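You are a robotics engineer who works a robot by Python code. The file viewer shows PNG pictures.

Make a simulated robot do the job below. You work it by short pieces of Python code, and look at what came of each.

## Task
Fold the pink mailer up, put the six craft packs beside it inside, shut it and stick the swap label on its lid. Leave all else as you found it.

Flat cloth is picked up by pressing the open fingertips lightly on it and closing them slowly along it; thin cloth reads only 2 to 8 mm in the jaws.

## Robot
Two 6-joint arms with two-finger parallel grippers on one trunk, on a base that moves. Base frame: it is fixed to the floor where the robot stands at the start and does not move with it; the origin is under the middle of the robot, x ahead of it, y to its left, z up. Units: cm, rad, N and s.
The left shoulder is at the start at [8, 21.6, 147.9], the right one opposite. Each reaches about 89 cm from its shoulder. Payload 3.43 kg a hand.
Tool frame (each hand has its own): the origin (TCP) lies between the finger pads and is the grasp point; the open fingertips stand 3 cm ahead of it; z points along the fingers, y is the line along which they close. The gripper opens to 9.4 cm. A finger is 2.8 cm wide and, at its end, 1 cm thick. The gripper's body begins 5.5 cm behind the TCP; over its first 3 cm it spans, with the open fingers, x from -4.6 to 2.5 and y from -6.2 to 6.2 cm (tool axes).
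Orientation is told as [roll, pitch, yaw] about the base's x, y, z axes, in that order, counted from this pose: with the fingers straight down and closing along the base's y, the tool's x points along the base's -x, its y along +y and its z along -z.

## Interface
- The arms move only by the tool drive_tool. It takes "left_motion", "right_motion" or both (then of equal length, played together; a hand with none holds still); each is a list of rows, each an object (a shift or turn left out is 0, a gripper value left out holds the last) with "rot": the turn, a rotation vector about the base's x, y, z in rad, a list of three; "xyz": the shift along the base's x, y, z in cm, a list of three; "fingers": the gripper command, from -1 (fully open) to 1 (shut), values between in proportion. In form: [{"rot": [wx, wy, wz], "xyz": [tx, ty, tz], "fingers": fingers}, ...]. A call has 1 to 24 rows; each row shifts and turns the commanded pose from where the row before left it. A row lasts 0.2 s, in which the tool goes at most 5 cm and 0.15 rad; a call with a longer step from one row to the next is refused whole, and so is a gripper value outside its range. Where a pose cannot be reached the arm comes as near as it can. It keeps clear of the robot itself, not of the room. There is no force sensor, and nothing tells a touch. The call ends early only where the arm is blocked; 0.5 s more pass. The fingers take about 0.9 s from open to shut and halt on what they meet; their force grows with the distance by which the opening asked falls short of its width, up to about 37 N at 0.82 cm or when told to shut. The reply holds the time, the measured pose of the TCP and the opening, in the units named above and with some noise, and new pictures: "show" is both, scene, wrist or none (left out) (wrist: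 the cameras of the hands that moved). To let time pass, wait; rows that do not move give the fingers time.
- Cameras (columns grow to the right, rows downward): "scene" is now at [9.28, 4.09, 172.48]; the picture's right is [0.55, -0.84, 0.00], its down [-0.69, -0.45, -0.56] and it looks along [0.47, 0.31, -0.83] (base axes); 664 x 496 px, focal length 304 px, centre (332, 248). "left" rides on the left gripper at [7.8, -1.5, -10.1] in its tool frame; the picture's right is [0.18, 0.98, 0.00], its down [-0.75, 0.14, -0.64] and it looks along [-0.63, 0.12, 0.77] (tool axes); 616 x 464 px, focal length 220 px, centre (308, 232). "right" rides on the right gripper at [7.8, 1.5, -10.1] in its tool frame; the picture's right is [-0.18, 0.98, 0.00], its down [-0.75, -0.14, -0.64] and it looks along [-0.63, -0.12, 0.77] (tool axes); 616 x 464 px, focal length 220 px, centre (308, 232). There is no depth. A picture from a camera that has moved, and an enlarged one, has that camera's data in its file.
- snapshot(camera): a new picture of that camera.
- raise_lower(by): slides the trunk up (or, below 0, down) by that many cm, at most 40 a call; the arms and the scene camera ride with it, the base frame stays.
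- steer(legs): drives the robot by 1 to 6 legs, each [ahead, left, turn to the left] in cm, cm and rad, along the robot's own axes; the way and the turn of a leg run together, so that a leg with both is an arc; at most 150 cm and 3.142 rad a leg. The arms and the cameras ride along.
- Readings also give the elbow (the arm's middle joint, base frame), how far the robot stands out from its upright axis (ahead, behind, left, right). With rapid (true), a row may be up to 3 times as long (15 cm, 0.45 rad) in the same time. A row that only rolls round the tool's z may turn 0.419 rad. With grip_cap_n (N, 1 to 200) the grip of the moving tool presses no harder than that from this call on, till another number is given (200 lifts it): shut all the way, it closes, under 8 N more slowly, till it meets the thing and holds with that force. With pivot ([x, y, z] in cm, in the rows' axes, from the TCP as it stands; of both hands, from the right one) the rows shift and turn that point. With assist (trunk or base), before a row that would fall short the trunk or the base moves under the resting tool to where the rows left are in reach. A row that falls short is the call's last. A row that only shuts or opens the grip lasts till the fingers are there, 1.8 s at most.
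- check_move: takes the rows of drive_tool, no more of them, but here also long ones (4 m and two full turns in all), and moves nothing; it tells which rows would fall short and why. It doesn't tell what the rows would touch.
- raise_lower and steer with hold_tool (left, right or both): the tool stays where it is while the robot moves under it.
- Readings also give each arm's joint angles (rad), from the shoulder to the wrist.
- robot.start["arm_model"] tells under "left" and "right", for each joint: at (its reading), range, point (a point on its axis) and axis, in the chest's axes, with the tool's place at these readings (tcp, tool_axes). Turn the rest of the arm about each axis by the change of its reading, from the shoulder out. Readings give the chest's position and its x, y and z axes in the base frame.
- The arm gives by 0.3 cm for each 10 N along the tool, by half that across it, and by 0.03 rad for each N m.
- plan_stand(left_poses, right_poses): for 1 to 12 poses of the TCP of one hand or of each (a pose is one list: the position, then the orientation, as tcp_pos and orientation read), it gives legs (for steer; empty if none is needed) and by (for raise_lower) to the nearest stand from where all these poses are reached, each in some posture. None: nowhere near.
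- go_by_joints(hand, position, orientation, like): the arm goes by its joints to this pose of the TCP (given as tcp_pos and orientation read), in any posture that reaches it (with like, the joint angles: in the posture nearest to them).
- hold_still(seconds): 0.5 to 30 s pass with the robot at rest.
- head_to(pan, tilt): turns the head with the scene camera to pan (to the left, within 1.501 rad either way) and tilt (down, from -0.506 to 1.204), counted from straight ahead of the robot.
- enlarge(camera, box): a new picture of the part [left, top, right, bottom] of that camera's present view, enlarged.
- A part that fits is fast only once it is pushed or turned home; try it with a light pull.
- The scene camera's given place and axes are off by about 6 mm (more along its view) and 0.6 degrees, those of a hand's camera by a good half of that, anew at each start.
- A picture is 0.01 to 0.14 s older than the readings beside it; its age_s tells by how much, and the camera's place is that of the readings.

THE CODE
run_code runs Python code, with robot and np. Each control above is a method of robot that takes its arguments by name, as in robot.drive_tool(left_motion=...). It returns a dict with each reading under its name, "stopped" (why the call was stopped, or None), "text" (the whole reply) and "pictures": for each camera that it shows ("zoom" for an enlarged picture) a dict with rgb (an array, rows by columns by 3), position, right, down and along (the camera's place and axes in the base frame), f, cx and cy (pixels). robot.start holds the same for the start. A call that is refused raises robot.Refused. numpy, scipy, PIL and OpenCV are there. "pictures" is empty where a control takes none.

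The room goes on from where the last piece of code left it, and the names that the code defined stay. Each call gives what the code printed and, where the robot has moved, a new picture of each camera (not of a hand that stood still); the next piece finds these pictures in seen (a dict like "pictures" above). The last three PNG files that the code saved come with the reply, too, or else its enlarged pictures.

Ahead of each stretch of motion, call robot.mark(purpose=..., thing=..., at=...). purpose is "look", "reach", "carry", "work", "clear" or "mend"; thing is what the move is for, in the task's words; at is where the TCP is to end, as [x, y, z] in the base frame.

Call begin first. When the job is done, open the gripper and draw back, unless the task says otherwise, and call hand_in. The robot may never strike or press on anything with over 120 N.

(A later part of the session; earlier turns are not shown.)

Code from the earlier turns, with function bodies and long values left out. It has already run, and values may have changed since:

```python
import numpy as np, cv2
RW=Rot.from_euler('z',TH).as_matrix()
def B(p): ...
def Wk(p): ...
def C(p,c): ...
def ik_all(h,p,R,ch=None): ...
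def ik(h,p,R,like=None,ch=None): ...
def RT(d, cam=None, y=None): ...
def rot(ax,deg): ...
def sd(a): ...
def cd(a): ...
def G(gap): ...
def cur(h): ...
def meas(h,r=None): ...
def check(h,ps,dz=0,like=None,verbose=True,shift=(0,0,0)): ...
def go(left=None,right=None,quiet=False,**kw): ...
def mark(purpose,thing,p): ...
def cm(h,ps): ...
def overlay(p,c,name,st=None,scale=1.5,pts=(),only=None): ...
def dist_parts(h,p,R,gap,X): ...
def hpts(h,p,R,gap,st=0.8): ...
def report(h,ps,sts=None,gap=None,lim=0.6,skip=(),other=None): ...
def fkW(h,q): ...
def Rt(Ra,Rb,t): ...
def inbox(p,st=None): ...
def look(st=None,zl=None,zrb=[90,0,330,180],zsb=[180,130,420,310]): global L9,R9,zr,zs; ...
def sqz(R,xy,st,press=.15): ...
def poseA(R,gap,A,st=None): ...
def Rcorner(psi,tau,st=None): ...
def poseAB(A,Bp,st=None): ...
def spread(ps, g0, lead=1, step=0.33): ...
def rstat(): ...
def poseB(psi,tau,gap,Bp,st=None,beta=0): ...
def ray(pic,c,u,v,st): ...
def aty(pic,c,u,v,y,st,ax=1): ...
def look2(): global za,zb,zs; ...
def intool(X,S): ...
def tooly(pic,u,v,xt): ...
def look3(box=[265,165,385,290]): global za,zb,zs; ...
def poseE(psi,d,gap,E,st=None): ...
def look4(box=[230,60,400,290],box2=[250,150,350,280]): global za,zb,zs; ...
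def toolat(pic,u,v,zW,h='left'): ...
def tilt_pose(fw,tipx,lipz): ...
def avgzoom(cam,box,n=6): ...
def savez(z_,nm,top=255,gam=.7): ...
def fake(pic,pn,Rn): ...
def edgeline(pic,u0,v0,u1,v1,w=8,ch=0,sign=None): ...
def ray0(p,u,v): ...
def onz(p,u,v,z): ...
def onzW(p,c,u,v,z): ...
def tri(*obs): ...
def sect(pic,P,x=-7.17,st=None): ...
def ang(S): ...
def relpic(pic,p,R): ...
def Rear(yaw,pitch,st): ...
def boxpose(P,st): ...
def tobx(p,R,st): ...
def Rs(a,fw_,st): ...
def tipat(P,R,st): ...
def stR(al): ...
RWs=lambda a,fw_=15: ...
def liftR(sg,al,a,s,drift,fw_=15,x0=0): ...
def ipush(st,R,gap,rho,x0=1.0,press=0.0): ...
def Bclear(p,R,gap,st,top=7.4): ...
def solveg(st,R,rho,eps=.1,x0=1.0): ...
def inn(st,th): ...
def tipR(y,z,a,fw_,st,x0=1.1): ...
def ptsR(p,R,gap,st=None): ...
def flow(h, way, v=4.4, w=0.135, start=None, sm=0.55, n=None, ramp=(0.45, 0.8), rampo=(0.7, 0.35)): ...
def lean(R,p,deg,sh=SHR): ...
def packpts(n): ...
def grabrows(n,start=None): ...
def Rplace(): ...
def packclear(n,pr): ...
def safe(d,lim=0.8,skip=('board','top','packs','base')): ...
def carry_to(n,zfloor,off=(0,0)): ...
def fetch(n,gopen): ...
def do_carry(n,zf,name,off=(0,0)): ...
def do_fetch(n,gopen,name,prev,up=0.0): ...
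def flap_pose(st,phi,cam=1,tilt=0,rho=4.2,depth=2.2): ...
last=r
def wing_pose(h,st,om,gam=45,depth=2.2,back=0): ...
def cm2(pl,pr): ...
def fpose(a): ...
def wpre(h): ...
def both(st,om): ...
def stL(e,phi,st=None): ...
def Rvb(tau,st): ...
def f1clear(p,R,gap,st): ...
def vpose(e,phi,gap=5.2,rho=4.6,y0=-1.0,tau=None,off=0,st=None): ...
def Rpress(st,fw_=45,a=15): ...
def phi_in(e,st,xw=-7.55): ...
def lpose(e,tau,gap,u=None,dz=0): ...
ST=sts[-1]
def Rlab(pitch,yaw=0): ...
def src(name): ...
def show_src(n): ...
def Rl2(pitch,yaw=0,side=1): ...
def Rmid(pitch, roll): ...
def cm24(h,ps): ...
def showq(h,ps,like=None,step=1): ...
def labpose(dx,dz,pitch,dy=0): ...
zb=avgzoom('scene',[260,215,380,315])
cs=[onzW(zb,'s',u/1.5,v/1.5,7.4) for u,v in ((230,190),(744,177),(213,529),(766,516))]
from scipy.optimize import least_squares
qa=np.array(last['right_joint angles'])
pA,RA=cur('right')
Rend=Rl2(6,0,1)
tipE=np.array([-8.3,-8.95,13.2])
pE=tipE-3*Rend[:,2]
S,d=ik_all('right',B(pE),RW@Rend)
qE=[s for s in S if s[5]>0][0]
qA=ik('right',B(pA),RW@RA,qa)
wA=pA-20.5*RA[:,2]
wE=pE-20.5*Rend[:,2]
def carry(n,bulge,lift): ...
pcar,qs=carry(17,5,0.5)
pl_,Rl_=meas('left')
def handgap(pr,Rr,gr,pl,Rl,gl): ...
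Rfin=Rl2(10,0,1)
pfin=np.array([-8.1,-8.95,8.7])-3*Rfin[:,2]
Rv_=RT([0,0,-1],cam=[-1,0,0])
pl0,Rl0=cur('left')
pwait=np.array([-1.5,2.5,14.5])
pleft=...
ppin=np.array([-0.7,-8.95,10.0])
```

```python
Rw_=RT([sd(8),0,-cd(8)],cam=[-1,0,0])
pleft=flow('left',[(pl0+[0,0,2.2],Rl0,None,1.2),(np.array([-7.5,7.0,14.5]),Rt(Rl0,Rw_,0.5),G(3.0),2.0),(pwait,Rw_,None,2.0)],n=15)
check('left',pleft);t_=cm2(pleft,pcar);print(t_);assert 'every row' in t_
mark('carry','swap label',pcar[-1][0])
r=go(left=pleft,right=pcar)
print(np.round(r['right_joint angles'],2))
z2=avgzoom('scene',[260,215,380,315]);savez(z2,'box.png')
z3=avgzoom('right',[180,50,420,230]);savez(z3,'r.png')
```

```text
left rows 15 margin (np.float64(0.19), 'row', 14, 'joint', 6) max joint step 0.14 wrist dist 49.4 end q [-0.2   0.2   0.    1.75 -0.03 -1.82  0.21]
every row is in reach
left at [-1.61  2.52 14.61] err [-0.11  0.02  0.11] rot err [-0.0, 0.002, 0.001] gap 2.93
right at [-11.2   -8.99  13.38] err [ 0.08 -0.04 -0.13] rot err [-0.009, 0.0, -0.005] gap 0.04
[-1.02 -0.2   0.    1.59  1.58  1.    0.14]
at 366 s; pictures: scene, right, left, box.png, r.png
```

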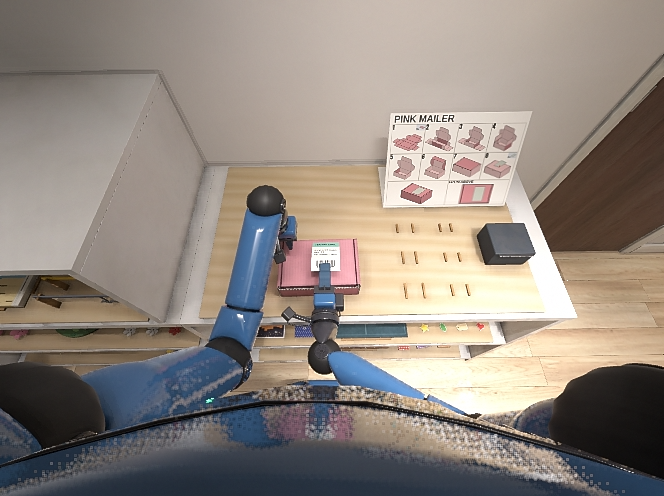

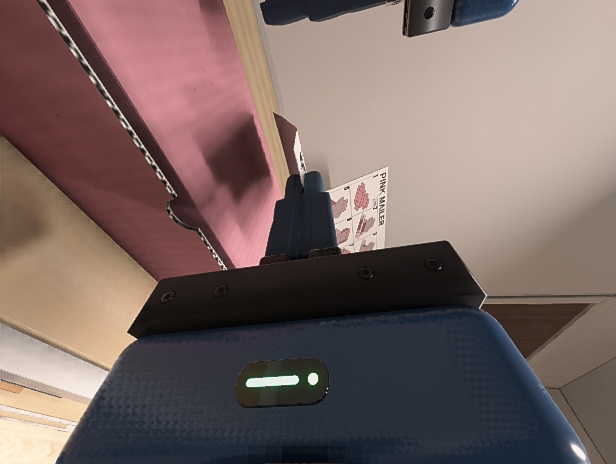

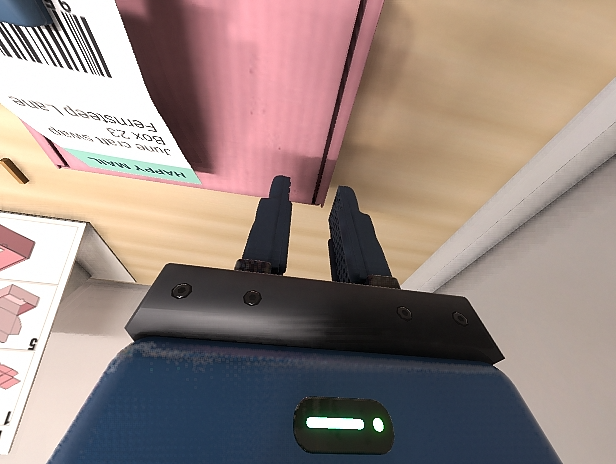

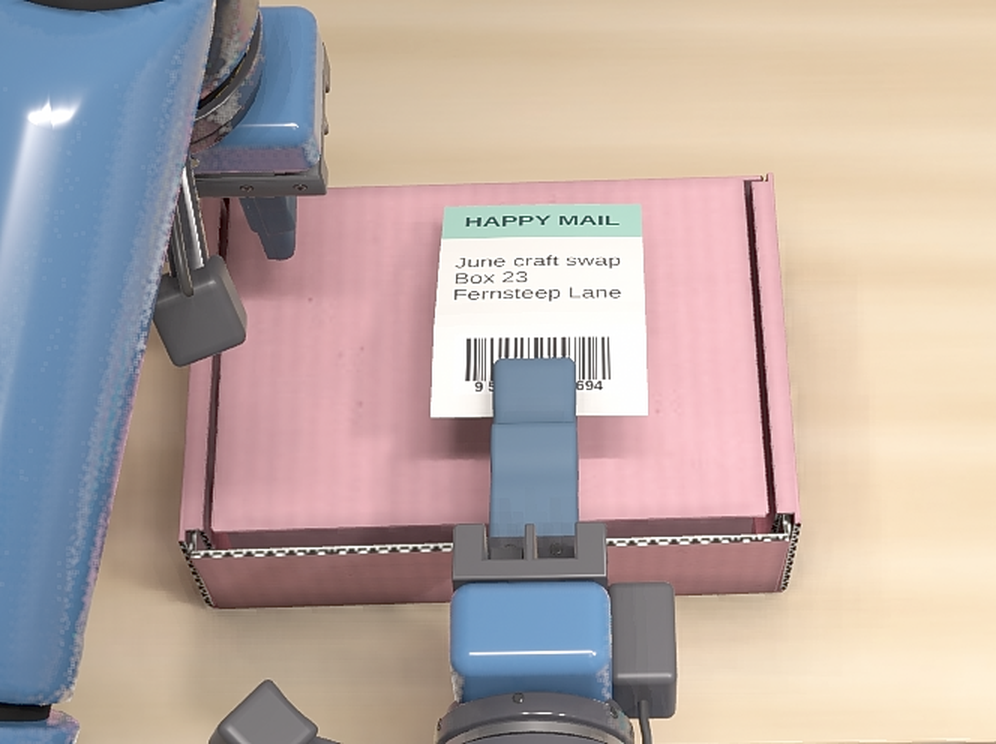

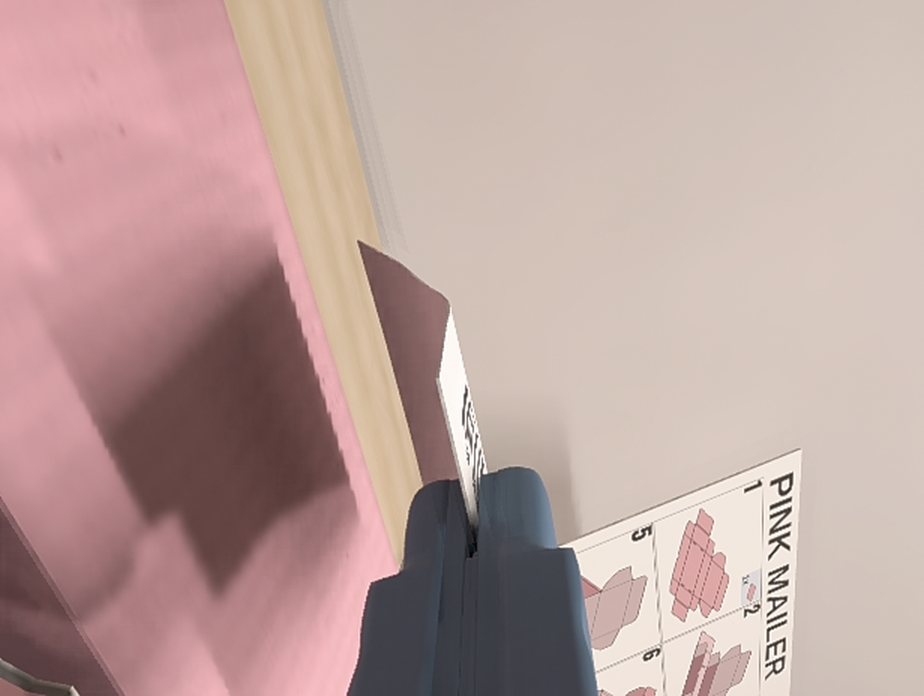

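```python
zs,zr=C(z2,'s'),C(z3,'r');pm,Rm=meas('right')
for nm,s,rr in (('near',(430,416),(438,380)),('far',(444,207),(358,240))):
    X,e=tri((zs,s[0]/1.5,s[1]/1.5),(zr,rr[0]/1.5,rr[1]/1.5));X=Wk(X);print(nm,X,e,'tool',(X-pm)@Rm)
    s2={'near':(649,415),'far':(641,204)}[nm];print('   right corner',onzW(z2,'s',s2[0]/1.5,s2[1]/1.5,X[2]),'left',onzW(z2,'s',s[0]/1.5,s[1]/1.5,X[2]))
# lid's front and back edge from the right camera, at their known x
pr_=robot.snapshot(camera='right')['pictures']['right']
z4=avgzoom('right',[20,0,300,280]);savez(z4,'r.png')
overlay(z4,'r','ro.png',ST,only=['lid','front'])
for u,v in ((222,0),(310,300),(400,590)):
    o,d=ray0(zr,u/1.5,v/1.5);o=Wk(o);d=RW.T@d;print('back edge',o+d*(2.7-o[0])/d[0])
for u,v in ((0,498),(120,695)):
    o,d=ray0(zr,u/1.5,v/1.5);o=Wk(o);d=RW.T@d;print('front edge',o+d*(-11.7-o[0])/d[0])
```

```text
near [-10.11  -5.2   13.22] [0.06, 0.06] tool [ 3.79 -0.01  1.08]
   right corner [-10.18 -12.78  13.22] left [-10.08  -5.14  13.22]
far [ 0.46 -5.32  9.58] [0.05, 0.05] tool [ 3.76 -2.53 11.97]
   right corner [  0.47 -12.87   9.58] left [ 0.47 -5.27  9.58]
back edge [ 2.7  -0.57  7.25]
back edge [ 2.7  -6.97  7.17]
back edge [  2.7  -16.48   7.22]
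front edge [-11.7   -5.39   7.34]
front edge [-11.7   -8.88   7.32]
at 366 s; pictures: r.png, ro.png
```

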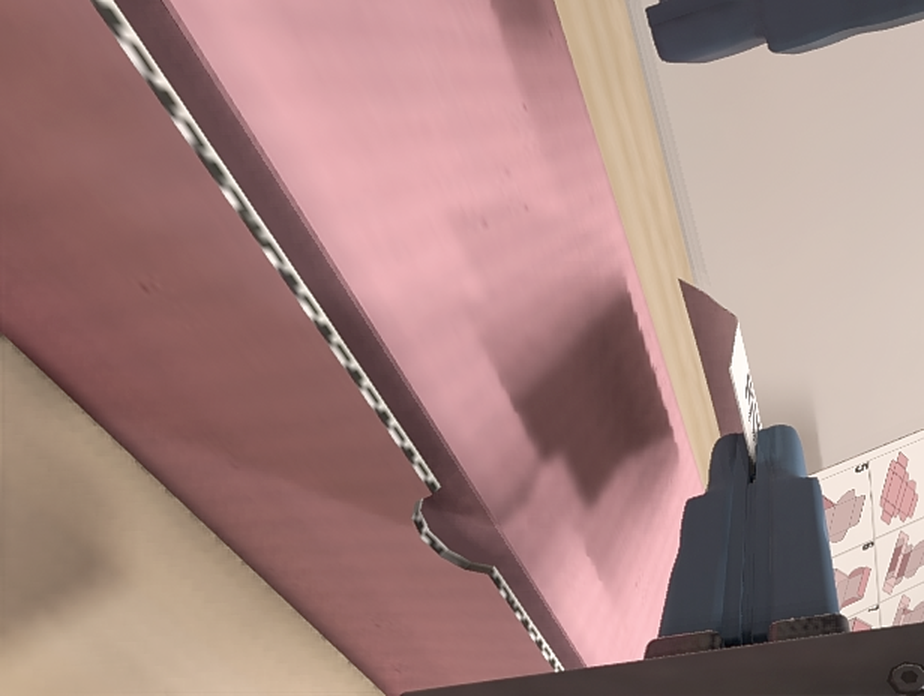

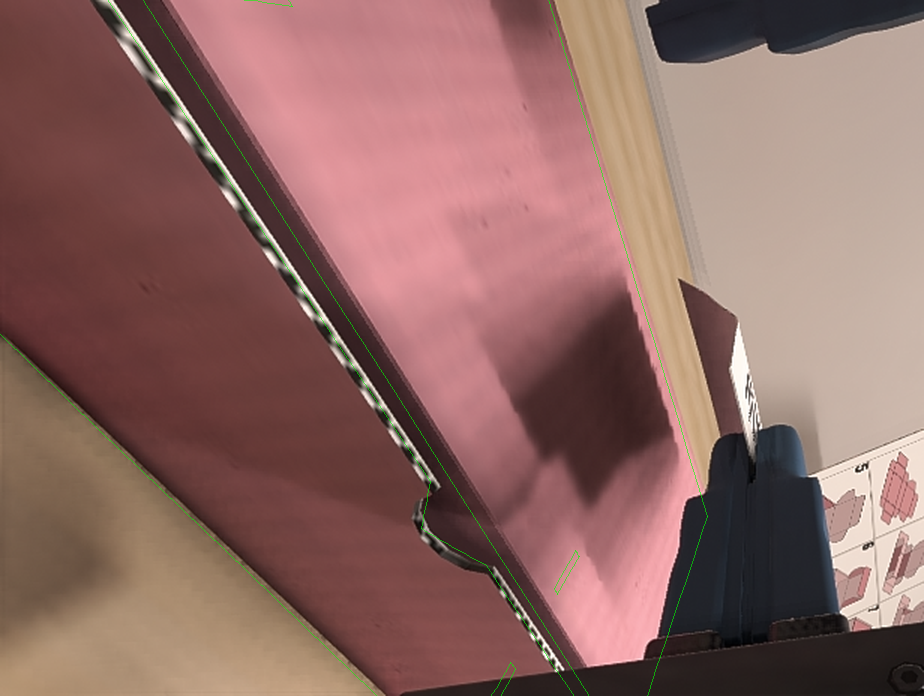

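```python
def lp(x,z,pitch,y=-8.92,yaw=0.9):
    R=Rl2(pitch,yaw,1);return (np.array([x,y,z])-3*R[:,2],R)
pl_=flow('right',[(*lp(-7.78,10.6,4),None,1.0),(*lp(-8.13,9.6,6),None,0.55),(*lp(-8.24,8.75,10),None,0.5)],w=0.05,sm=0.35)
print(len(pl_),cm('right',pl_));d_=report('right',pl_,ST,gap=0.05,lim=1.0)
mark('carry','swap label',pl_[-1][0])
r=go(right=pl_)
z2=avgzoom('scene',[260,215,380,315]);savez(z2,'box.png')
z3=avgzoom('right',[180,50,420,230]);savez(z3,'r.png')
z4=avgzoom('left',[0,0,340,240]);savez(z4,'l.png')
```

```text
8 every row is in reach
right near: F-/lid 0.5@7, F-/flap 0.6@7, f-/lid 0.6@7, F-/front 0.7@7
right at [-11.01  -9.15   9.29] err [ 0.19 -0.19  0.02] rot err [-0.004, -0.001, 0.005] gap 0.04
at 368 s; pictures: scene, right, box.png, r.png, l.png
```

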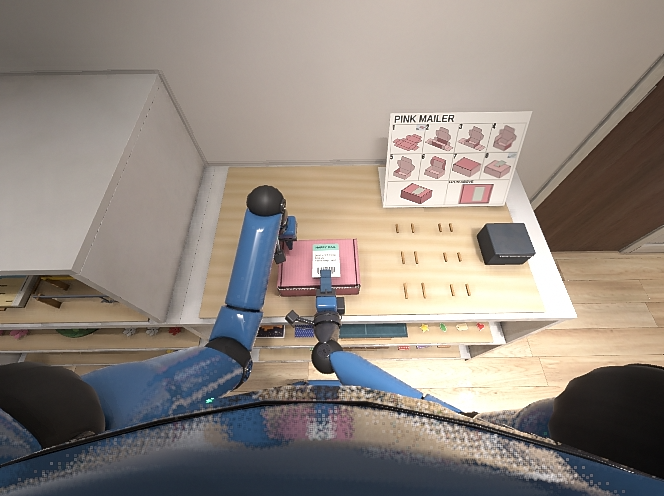

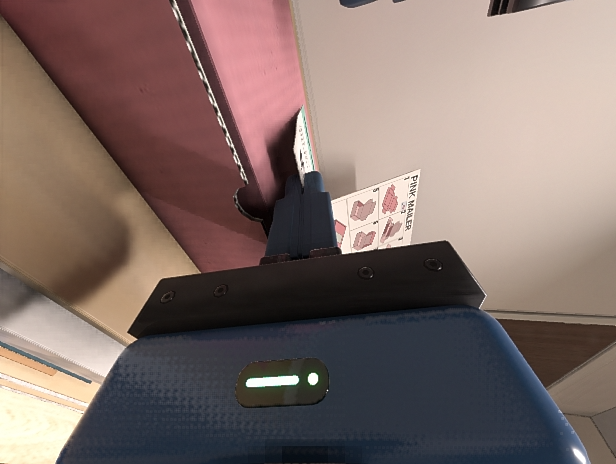

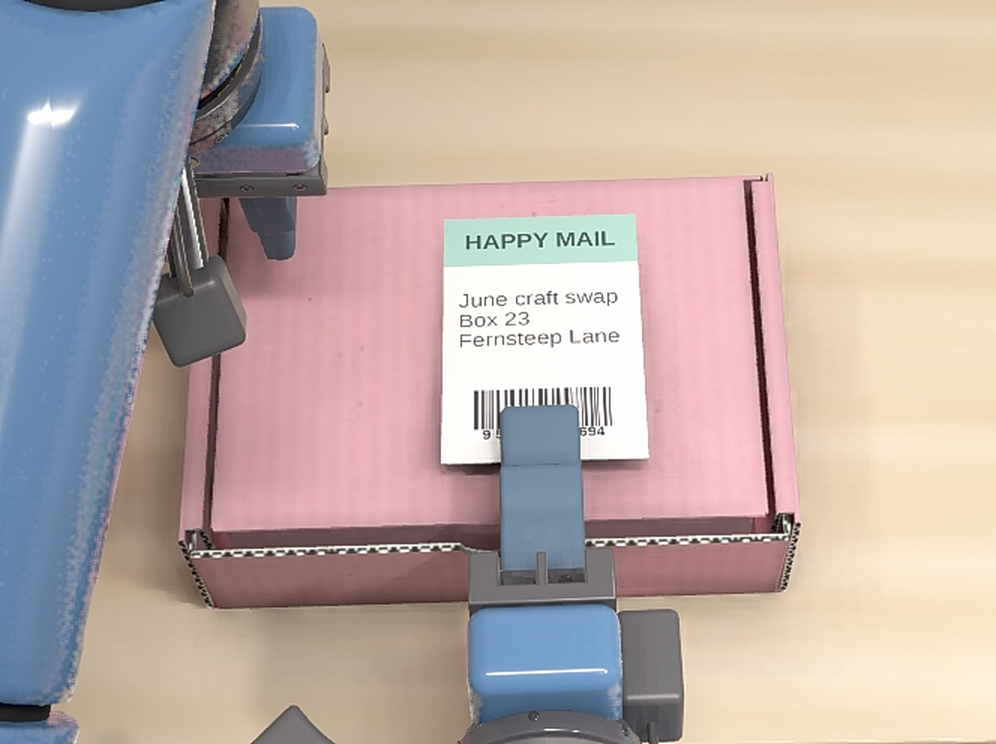

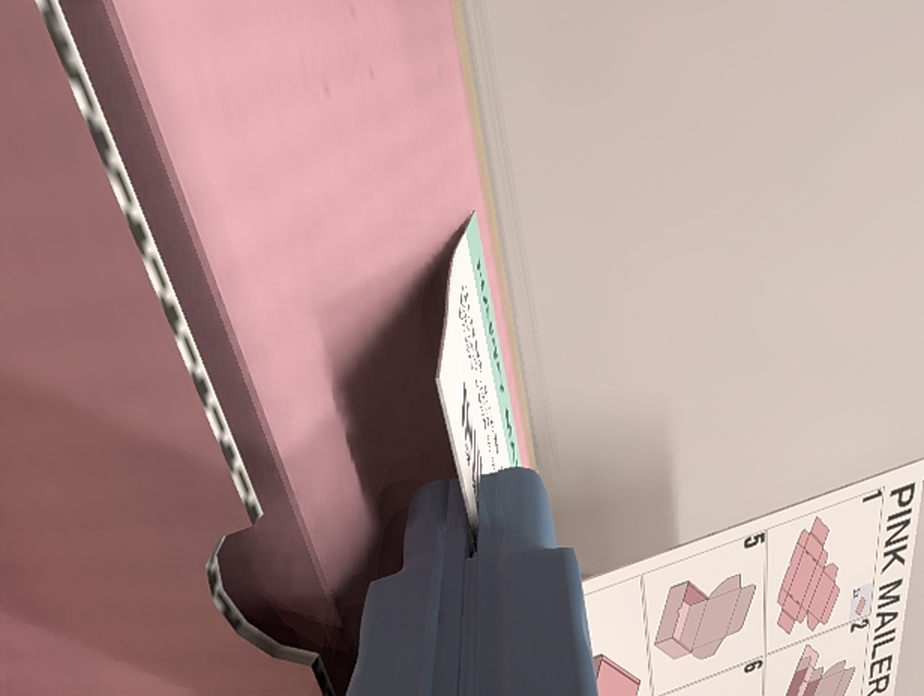

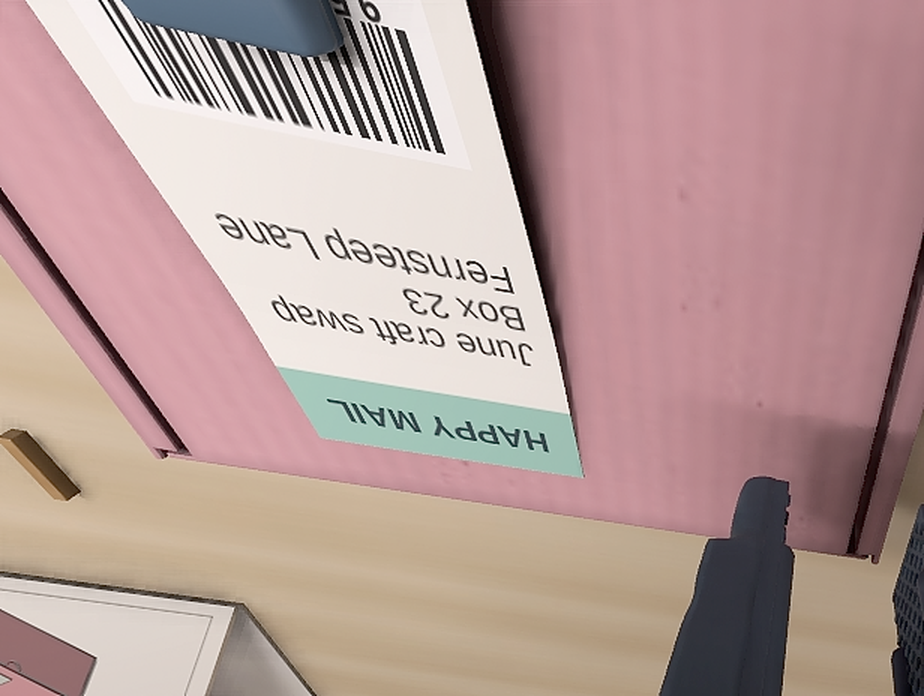

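```python
zs,zl,zr=C(z2,'s'),C(z4,'l'),C(z3,'r')
for nm,s,ll in (('farL',(444,219),(584,477)),('farR',(635,214),(321,438)),('lid farR',(744,181),(189,452))):
    X,e=tri((zs,s[0]/1.5,s[1]/1.5),(zl,ll[0]/1.5,ll[1]/1.5));print(nm,Wk(X),e, onzW(z4,'l',ll[0]/1.5,ll[1]/1.5,7.35))
X,e=tri((zl,584/1.5,477/1.5),(zr,474/1.5,211/1.5));print('farL l+r',Wk(X),e)
X,e=tri((zs,441/1.5,464/1.5),(zr,438/1.5,380/1.5));print('nearL',Wk(X),e,onzW(z2,'s',649/1.5,459/1.5,Wk(X)[2]))
```

```text
farL [ 1.28 -5.12  7.36] [0.05, 0.05] [ 1.35 -5.12  7.35]
farR [  1.46 -12.69   7.29] [0.09, 0.09] [  1.52 -12.66   7.35]
lid farR [  2.95 -17.11   7.15] [0.06, 0.06] [  2.85 -16.9    7.35]
farL l+r [ 1.4  -5.22  7.29] [0.07, 0.07]
nearL [-10.13  -5.34   9.12] [0.05, 0.05] [-10.04 -12.88   9.12]
at 368 s; pictures: none, as the robot has not moved
```

```python
ppin=np.array([-0.45,-8.97,9.75])
pleft=flow('left',[(np.array([-0.6,-6.5,13.3]),Rv_,None,3.2),(ppin+[0,0,1.9],Rv_,None,1.8),(ppin,Rv_,None,0.6)],sm=0.4)
pleft+=[(ppin,Rv_,None)]*2
print(len(pleft),[np.round(p,1).tolist() for p,_,_ in pleft]);check('left',pleft);t_=cm('left',pleft);print(t_);assert 'every row' in t_
prm,Rrm=meas('right');print(min(handgap(prm,Rrm,0,p,R,3)[1] for p,R,_ in pleft))
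mark('work','swap label',ppin)
r=go(left=pleft)
z3=avgzoom('right',[180,40,420,220]);savez(z3,'r.png')
z4=avgzoom('left',[170,20,450,240]);savez(z4,'l.png')
```

```text
12 [[-1.4, 1.2, 14.3], [-1.1, -1.1, 14.0], [-0.8, -4.1, 13.6], [-0.6, -6.6, 13.1], [-0.5, -8.1, 12.2], [-0.5, -8.9, 11.5], [-0.5, -9.0, 10.9], [-0.4, -9.0, 10.3], [-0.4, -9.0, 9.9], [-0.4, -9.0, 9.8], [-0.4, -9.0, 9.8], [-0.4, -9.0, 9.8]]
left rows 12 margin (np.float64(0.16), 'row', 2, 'joint', 6) max joint step 0.09 wrist dist 58.2 end q [-0.41  0.39  0.    1.33  0.   -1.72  0.43]
every row is in reach
5.2
left at [-0.53 -8.94 10.19] err [-0.08  0.03  0.44] rot err [-0.001, -0.003, 0.001] gap 2.97
at 371 s; pictures: scene, left, r.png, l.png
```

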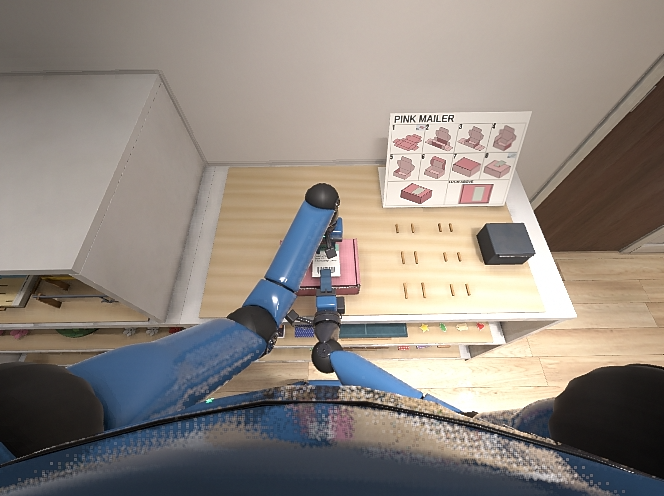

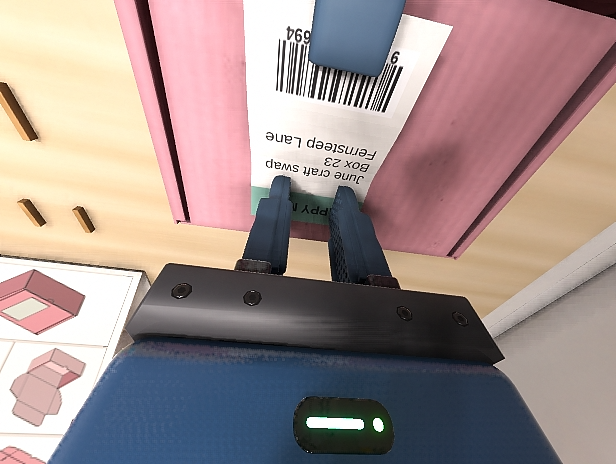

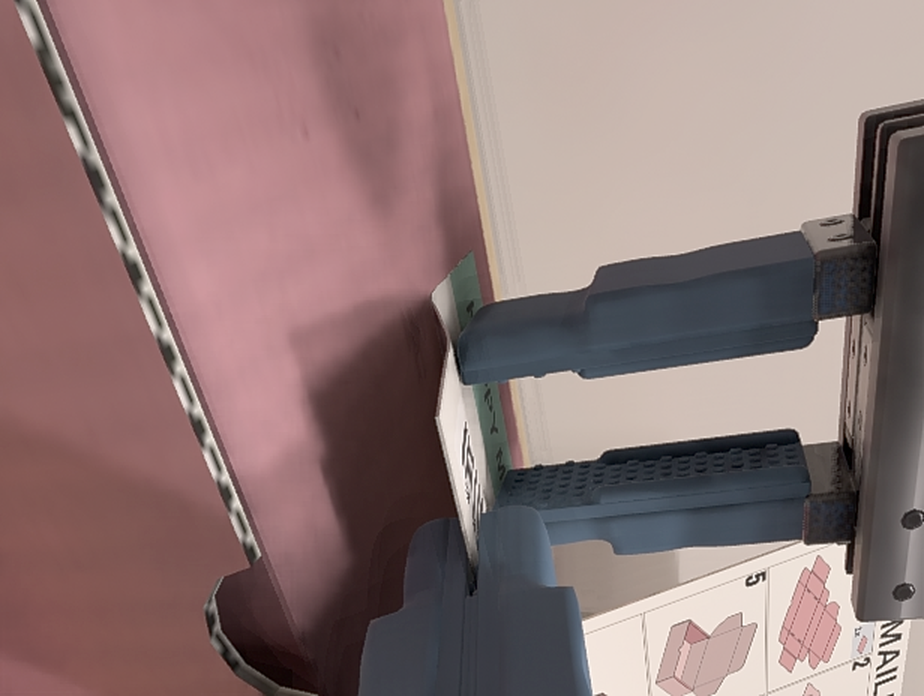

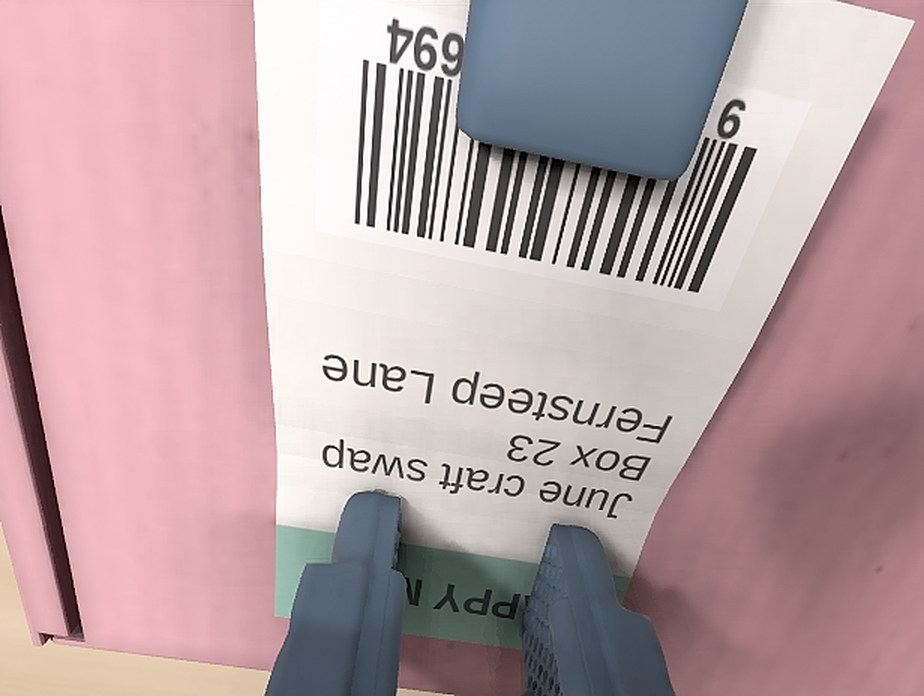

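```python
p_,R_=cur('right')
w=[(*lp(-10.7,9.05,10,y=-9.7,yaw=5),None,0.8),(*lp(-12.0,9.6,11,y=-11.8,yaw=11),None,2.0),(*lp(-12.8,13.0,14,y=-17,yaw=17),None,3.5),(*lp(-12.5,18.0,20,y=-26,yaw=22),-1.0,4.0)]
st_=lp(-8.24,8.95,10)
pw=[(*st_,G(0.85)),(*st_,None),(*st_,None)]+flow('right',w,start=st_,sm=0.45)
print(len(pw));check('right',pw);print(cm('right',pw))
plm,Rlm=meas('left');print([handgap(p,R,1,plm,Rlm,3)[1] for p,R,_ in pw])
d_=report('right',pw[:12],ST,gap=0.85,lim=1.0);d_=report('right',pw[12:],ST,gap=9.4,lim=2.0)
for p,R,f in pw: print(np.round(p+3*R[:,2],2),f)
for u,v in ((60,0),(170,290),(290,600)):
    o,d=ray0(C(z3,'r'),u/1.5,v/1.5);o=Wk(o);d=RW.T@d;print('front edge',o+d*(-11.7-o[0])/d[0])
```

```text
14
right rows 14 margin (np.float64(0.37), 'row', 13, 'joint', 4) max joint step 1.55 wrist dist 55.2 end q [ 0.19 -0.63  0.    2.19  1.   -0.68  0.46]
right hand would fall short: row 12, 13, 14 (row 12: joint 4 at its end (1 is at the shoulder); short by 3.2 cm and 0.052 rad; another posture of the arm reaches the last pose; with assist the robot looks for a place from which the rows are in reach)
[5.4, 5.4, 5.4, 5.7, 6.1, 6.7, 7.4, 7.5, 6.9, 6.0, 6.6, 9.0, 11.1, 12.3]
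right near: F-/lid 0.3@0, F-/front 0.4@5, F-/flap 0.4@3, f-/lid 0.4@0, f-/flap 0.7@6, f-/front 0.8@6
right near: nothing
[-8.24 -8.92  8.95] 0.8191489361702128
[-8.24 -8.92  8.95] None
[-8.24 -8.92  8.95] None
[-8.57 -9.03  8.96] None
[-9.16 -9.21  8.99] None
[-9.9  -9.45  9.02] None
[-10.67  -9.86   9.1 ] None
[-11.53 -11.13   9.46] None
[-12.2  -13.27  10.58] None
[-12.61 -16.01  12.34] None
[-12.72 -19.12  14.17] -1.0
[-12.61 -22.47  16.04] None
[-12.54 -24.82  17.35] None
[-12.5 -26.   18. ] None
front edge [-11.7   -0.77   7.03]
front edge [-11.7   -3.13   7.  ]
front edge [-11.7   -6.93   7.  ]
at 371 s; pictures: scene
```

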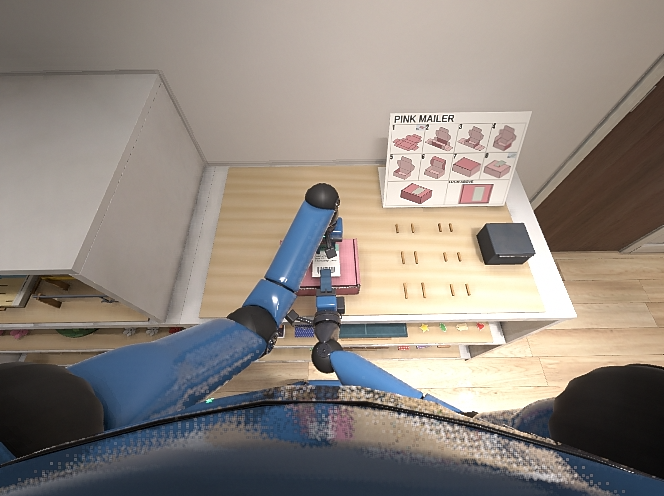

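```python
for yaw2,yaw3,pe in ((6,3,(-11,-25,17.5,10)),(7,0,(-10,-25,17.5,8)),(8,5,(-11,-23,17,10))):
    w=[(*lp(-10.7,9.05,10,y=-9.9,yaw=4.5),None,0.8),(*lp(-11.9,9.6,10,y=-12.5,yaw=yaw2),None,2.0),(*lp(-12.0,13.0,10,y=-18,yaw=(yaw2+yaw3)/2),None,3.5),(*lp(pe[0],pe[2],pe[3],y=pe[1],yaw=yaw3),-1.0,4.0)]
    pw=[(*st_,G(0.85)),(*st_,None),(*st_,None)]+flow('right',w,start=st_,sm=0.45)
    print(len(pw));check('right',pw);print(cm('right',pw))
    print([handgap(p,R,1,plm,Rlm,3)[1] for p,R,_ in pw])
    d_=report('right',pw[:11],ST,gap=0.85,lim=1.0);d_=report('right',pw[11:],ST,gap=9.4,lim=2.0)
```

```text
14
right rows 14 margin (np.float64(0.52), 'row', 13, 'joint', 4) max joint step 0.16 wrist dist 55.2 end q [-0.43 -0.61  0.    2.05  1.7   0.35 -0.08]
every row is in reach
[5.4, 5.4, 5.4, 5.7, 6.1, 6.7, 7.3, 7.6, 7.3, 6.4, 6.4, 8.2, 10.2, 11.3]
right near: F-/lid 0.3@0, F-/front 0.3@5, F-/flap 0.4@4, f-/lid 0.4@0, f-/front 0.7@10, f-/flap 0.7@6, f-/outR 0.9@10, f-/fearR 0.9@10
right near: nothing
14
right rows 14 margin (np.float64(0.56), 'row', 13, 'joint', 4) max joint step 0.15 wrist dist 55.2 end q [-0.48 -0.57  0.    2.    1.6   0.45  0.04]
every row is in reach
[5.4, 5.4, 5.4, 5.7, 6.1, 6.7, 7.3, 7.6, 7.3, 6.4, 6.4, 8.2, 10.2, 10.7]
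right near: F-/lid 0.3@0, F-/front 0.3@5, F-/flap 0.4@4, f-/lid 0.4@0, f-/front 0.7@10, f-/flap 0.7@6, f-/outR 0.7@10, f-/fearR 0.8@10
right near: nothing
14
right rows 14 margin (np.float64(0.54), 'row', 13, 'joint', 4) max joint step 0.13 wrist dist 55.2 end q [-0.5  -0.59  0.    2.02  1.68  0.39 -0.05]
every row is in reach
[5.4, 5.4, 5.4, 5.6, 6.1, 6.6, 7.2, 7.6, 7.5, 6.7, 6.2, 7.0, 8.4, 9.3]
right near: F-/lid 0.3@0, F-/front 0.3@5, F-/flap 0.4@4, f-/lid 0.4@0, f-/flap 0.7@6, f-/front 0.8@6
right near: f-/outR 1.9@0
at 371 s; pictures: scene
```

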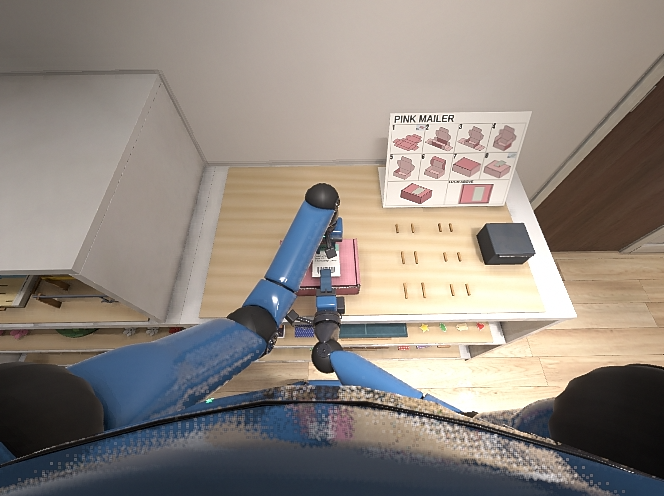

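```python
w=[(*lp(-10.75,9.05,10,y=-9.9,yaw=4.5),None,0.8),(*lp(-11.9,9.6,10,y=-12.5,yaw=6.5),None,2.0),(*lp(-12.0,13.0,10,y=-18,yaw=5),None,3.5),(*lp(-10.5,17.5,9,y=-25.5,yaw=1),None,4.0)]
pw=[(*st_,G(0.85)),(*st_,None),(*st_,None)]+flow('right',w,start=st_,sm=0.45)
pw[-3]=(*pw[-3][:2],-1.0)
check('right',pw);t_=cm('right',pw);print(t_);assert 'every row' in t_
d_=report('right',pw,ST,gap=0.85,lim=1.0)
mark('clear','swap label',pw[-1][0])
r=go(right=pw)
z4=avgzoom('left',[150,0,490,250]);savez(z4,'l.png')
z2=avgzoom('scene',[260,215,380,315]);savez(z2,'box.png')
```

```text
right rows 14 margin (np.float64(0.54), 'row', 13, 'joint', 4) max joint step 0.16 wrist dist 55.2 end q [-0.44 -0.6   0.    2.03  1.64  0.39 -0.01]
every row is in reach
right near: F-/lid 0.3@0, F-/front 0.3@5, F-/flap 0.4@4, f-/lid 0.4@0, f-/flap 0.7@6, f-/front 0.8@6
right at [-13.27 -25.63  18.03] err [ 0.2  -0.08  0.06] rot err [0.0, -0.002, -0.004] gap 9.41
at 374 s; pictures: scene, right, l.png, box.png
```

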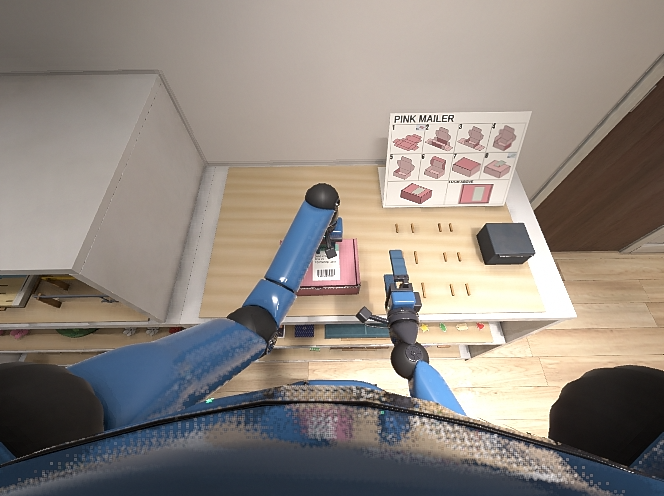

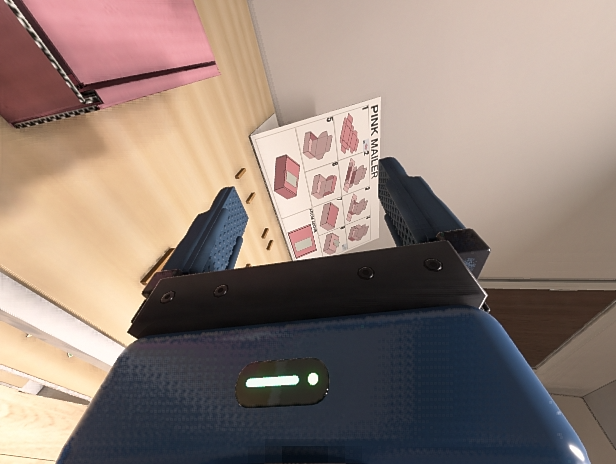

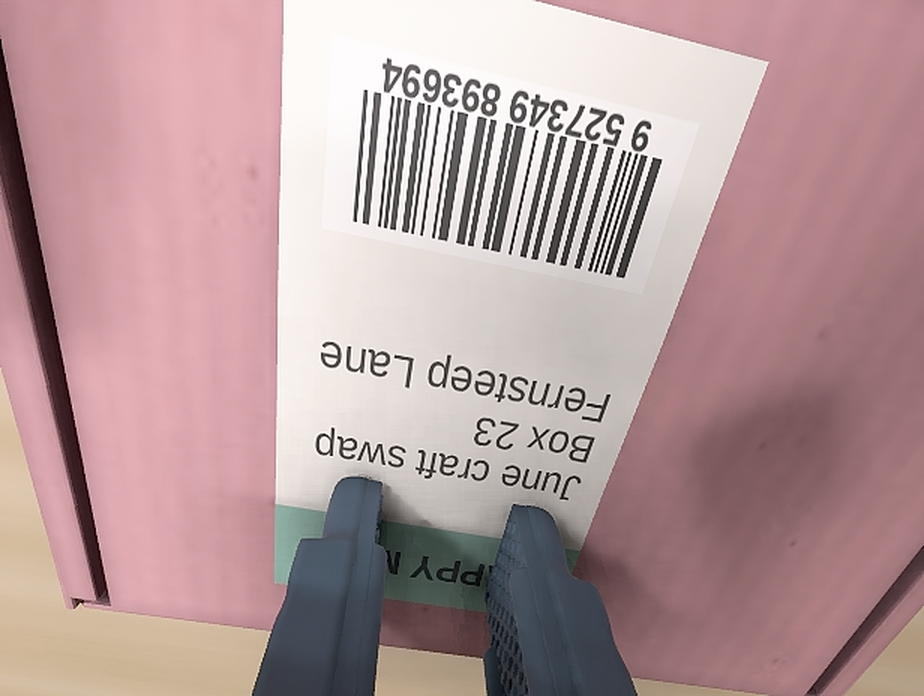

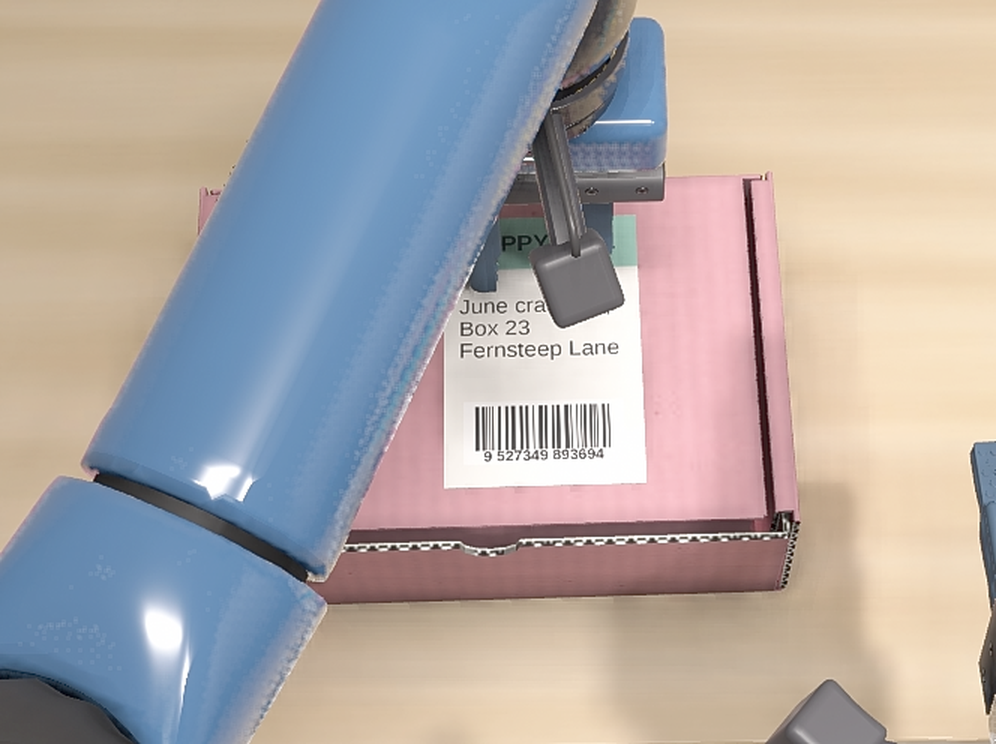

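```python
def hop(a,b,h=1.25,hold=3):
    a=np.array(a,float);b=np.array(b,float);top=10.3+h-0.2
    P=[[a[0],a[1],a[2]+0.7],[a[0]+(b[0]-a[0])*.15,a[1],top-0.15],[a[0]+(b[0]-a[0])*.55,a[1],top],[a[0]+(b[0]-a[0])*.93,b[1],top-0.3],[b[0],b[1],b[2]+0.8],[b[0],b[1],b[2]+0.3],b]
    return [(np.array(p,float),Rv_,None) for p in P+[b]*hold]
p2=np.array([-4.28,-9.0,9.65]);p3=np.array([-8.15,-9.03,9.55])
h1=hop(ppin,p2,hold=1);h2=hop(p2,p3,hold=1)
check('left',h1+h2);t_=cm('left',h1+h2);print(t_);assert 'every row' in t_
prm,Rrm=meas('right');print(min(handgap(prm,Rrm,9.4,p,R,3)[1] for p,R,_ in h1+h2))
mark('work','swap label',p2)
r=go(left=h1)
print(r['stopped'])
if meas('left')[0][2]-p2[2]<0.75:
    mark('work','swap label',p3)
    r=go(left=h2)
z4=avgzoom('left',[150,60,490,310]);savez(z4,'l.png')
z3=avgzoom('right',[0,0,240,180]);savez(z3,'r.png')
```

```text
left rows 16 margin (np.float64(0.17), 'row', 11, 'joint', 6) max joint step 0.07 wrist dist 58.0 end q [-0.49  0.2   0.    1.6   0.   -1.8   0.51]
every row is in reach
4.4
left at [-4.26 -8.88 10.17] err [0.02 0.12 0.52] rot err [0.001, -0.004, 0.001] gap 2.97
None
left at [-8.23 -8.92 10.18] err [-0.08  0.11  0.63] rot err [0.0, -0.008, 0.003] gap 2.97
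at 378 s; pictures: scene, left, l.png, r.png
```

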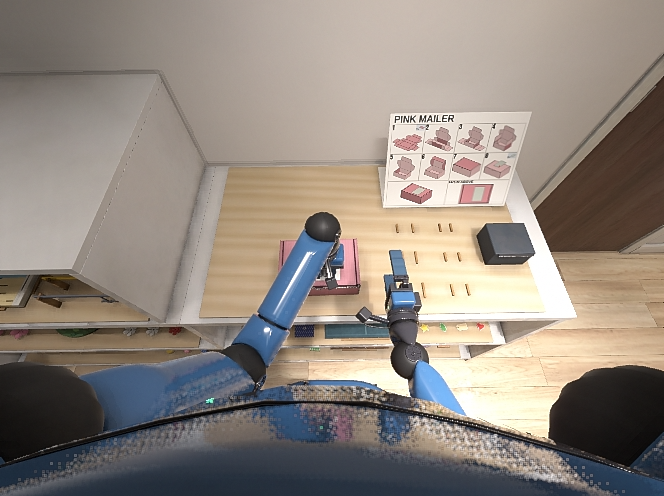

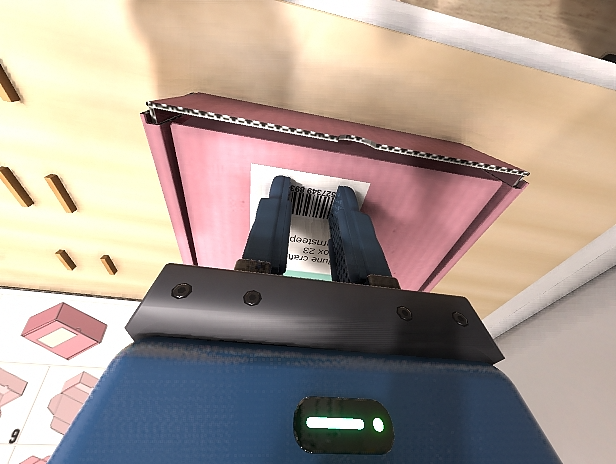

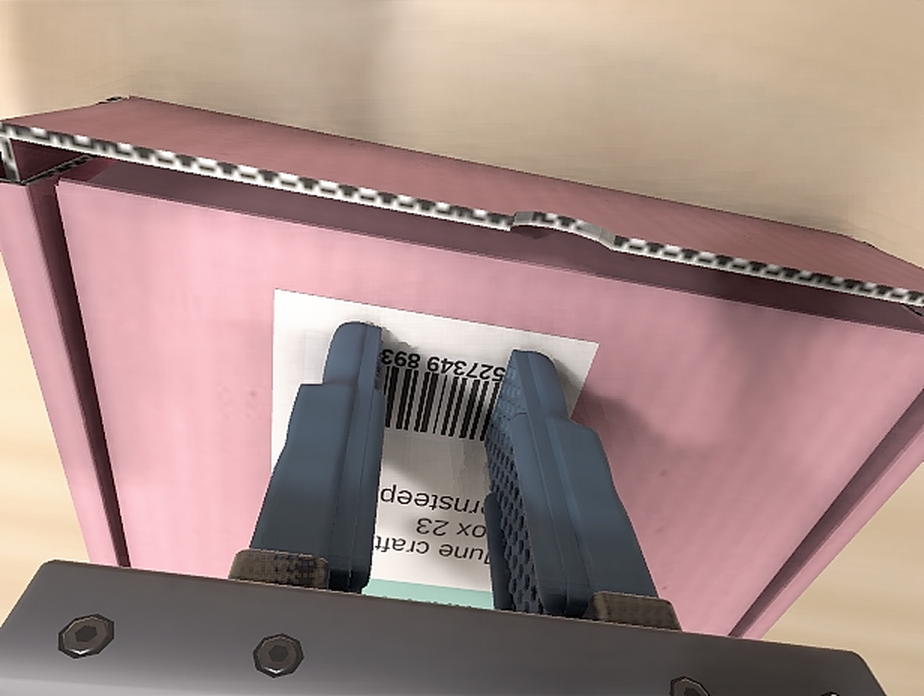

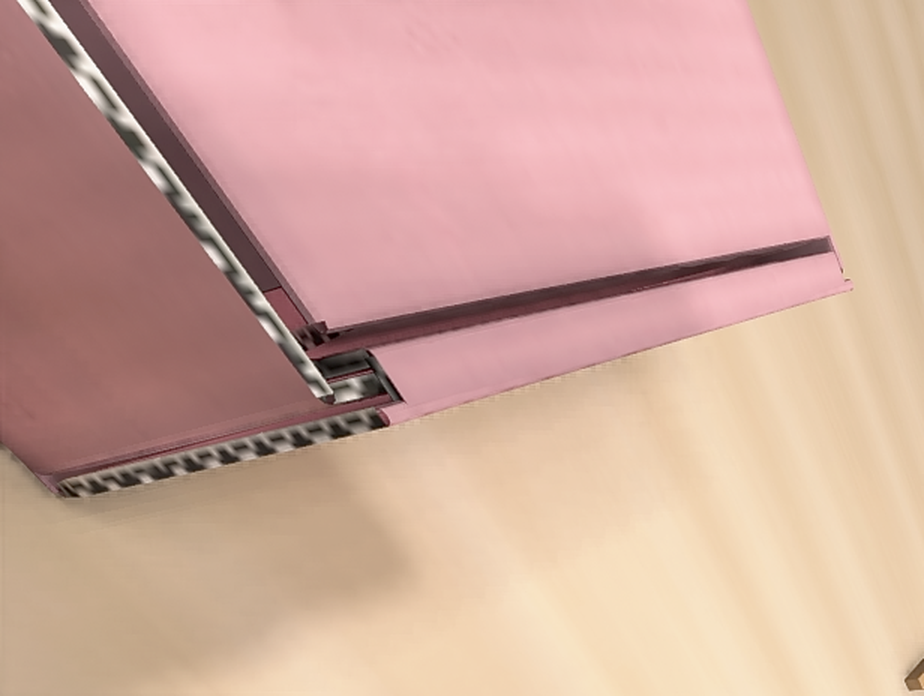

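```python
zpre=avgzoom('scene',[260,215,380,315]);savez(zpre,'pre.png')
x,y=p3[:2]
pt=[(np.array(p),Rv_,None) for p in ([x,y,9.8],[x,y+.05,9.93],[x,y+.3,9.98],[x,y+.55,10.04],[x,y+.8,10.12],[x,y+1.05,10.3],[x,y+1.5,11.2])]
Rtl=RT([sd(8),0,-cd(8)],cam=[-1,0,0])
pt+=flow('left',[(np.array([x-0.3,y+4.5,14.5]),Rtl,None,2.0)],start=pt[-1][:2])
check('left',pt);t_=cm('left',pt);print(len(pt),t_);assert 'every row' in t_
mark('work','swap label',pt[-1][0])
r=go(left=pt)
z4=avgzoom('left',[100,40,440,290]);savez(z4,'l.png')
z2=avgzoom('scene',[260,215,380,315]);savez(z2,'box.png')
```

```text
left rows 10 margin (np.float64(0.15), 'row', 8, 'joint', 6) max joint step 0.08 wrist dist 52.6 end q [-0.42  0.09  0.    1.89 -0.06 -1.85  0.43]
10 every row is in reach
left at [-8.53 -4.28 14.57] err [-0.08  0.25  0.07] rot err [-0.001, 0.002, 0.001] gap 2.97
at 380 s; pictures: scene, left, pre.png, l.png, box.png
```

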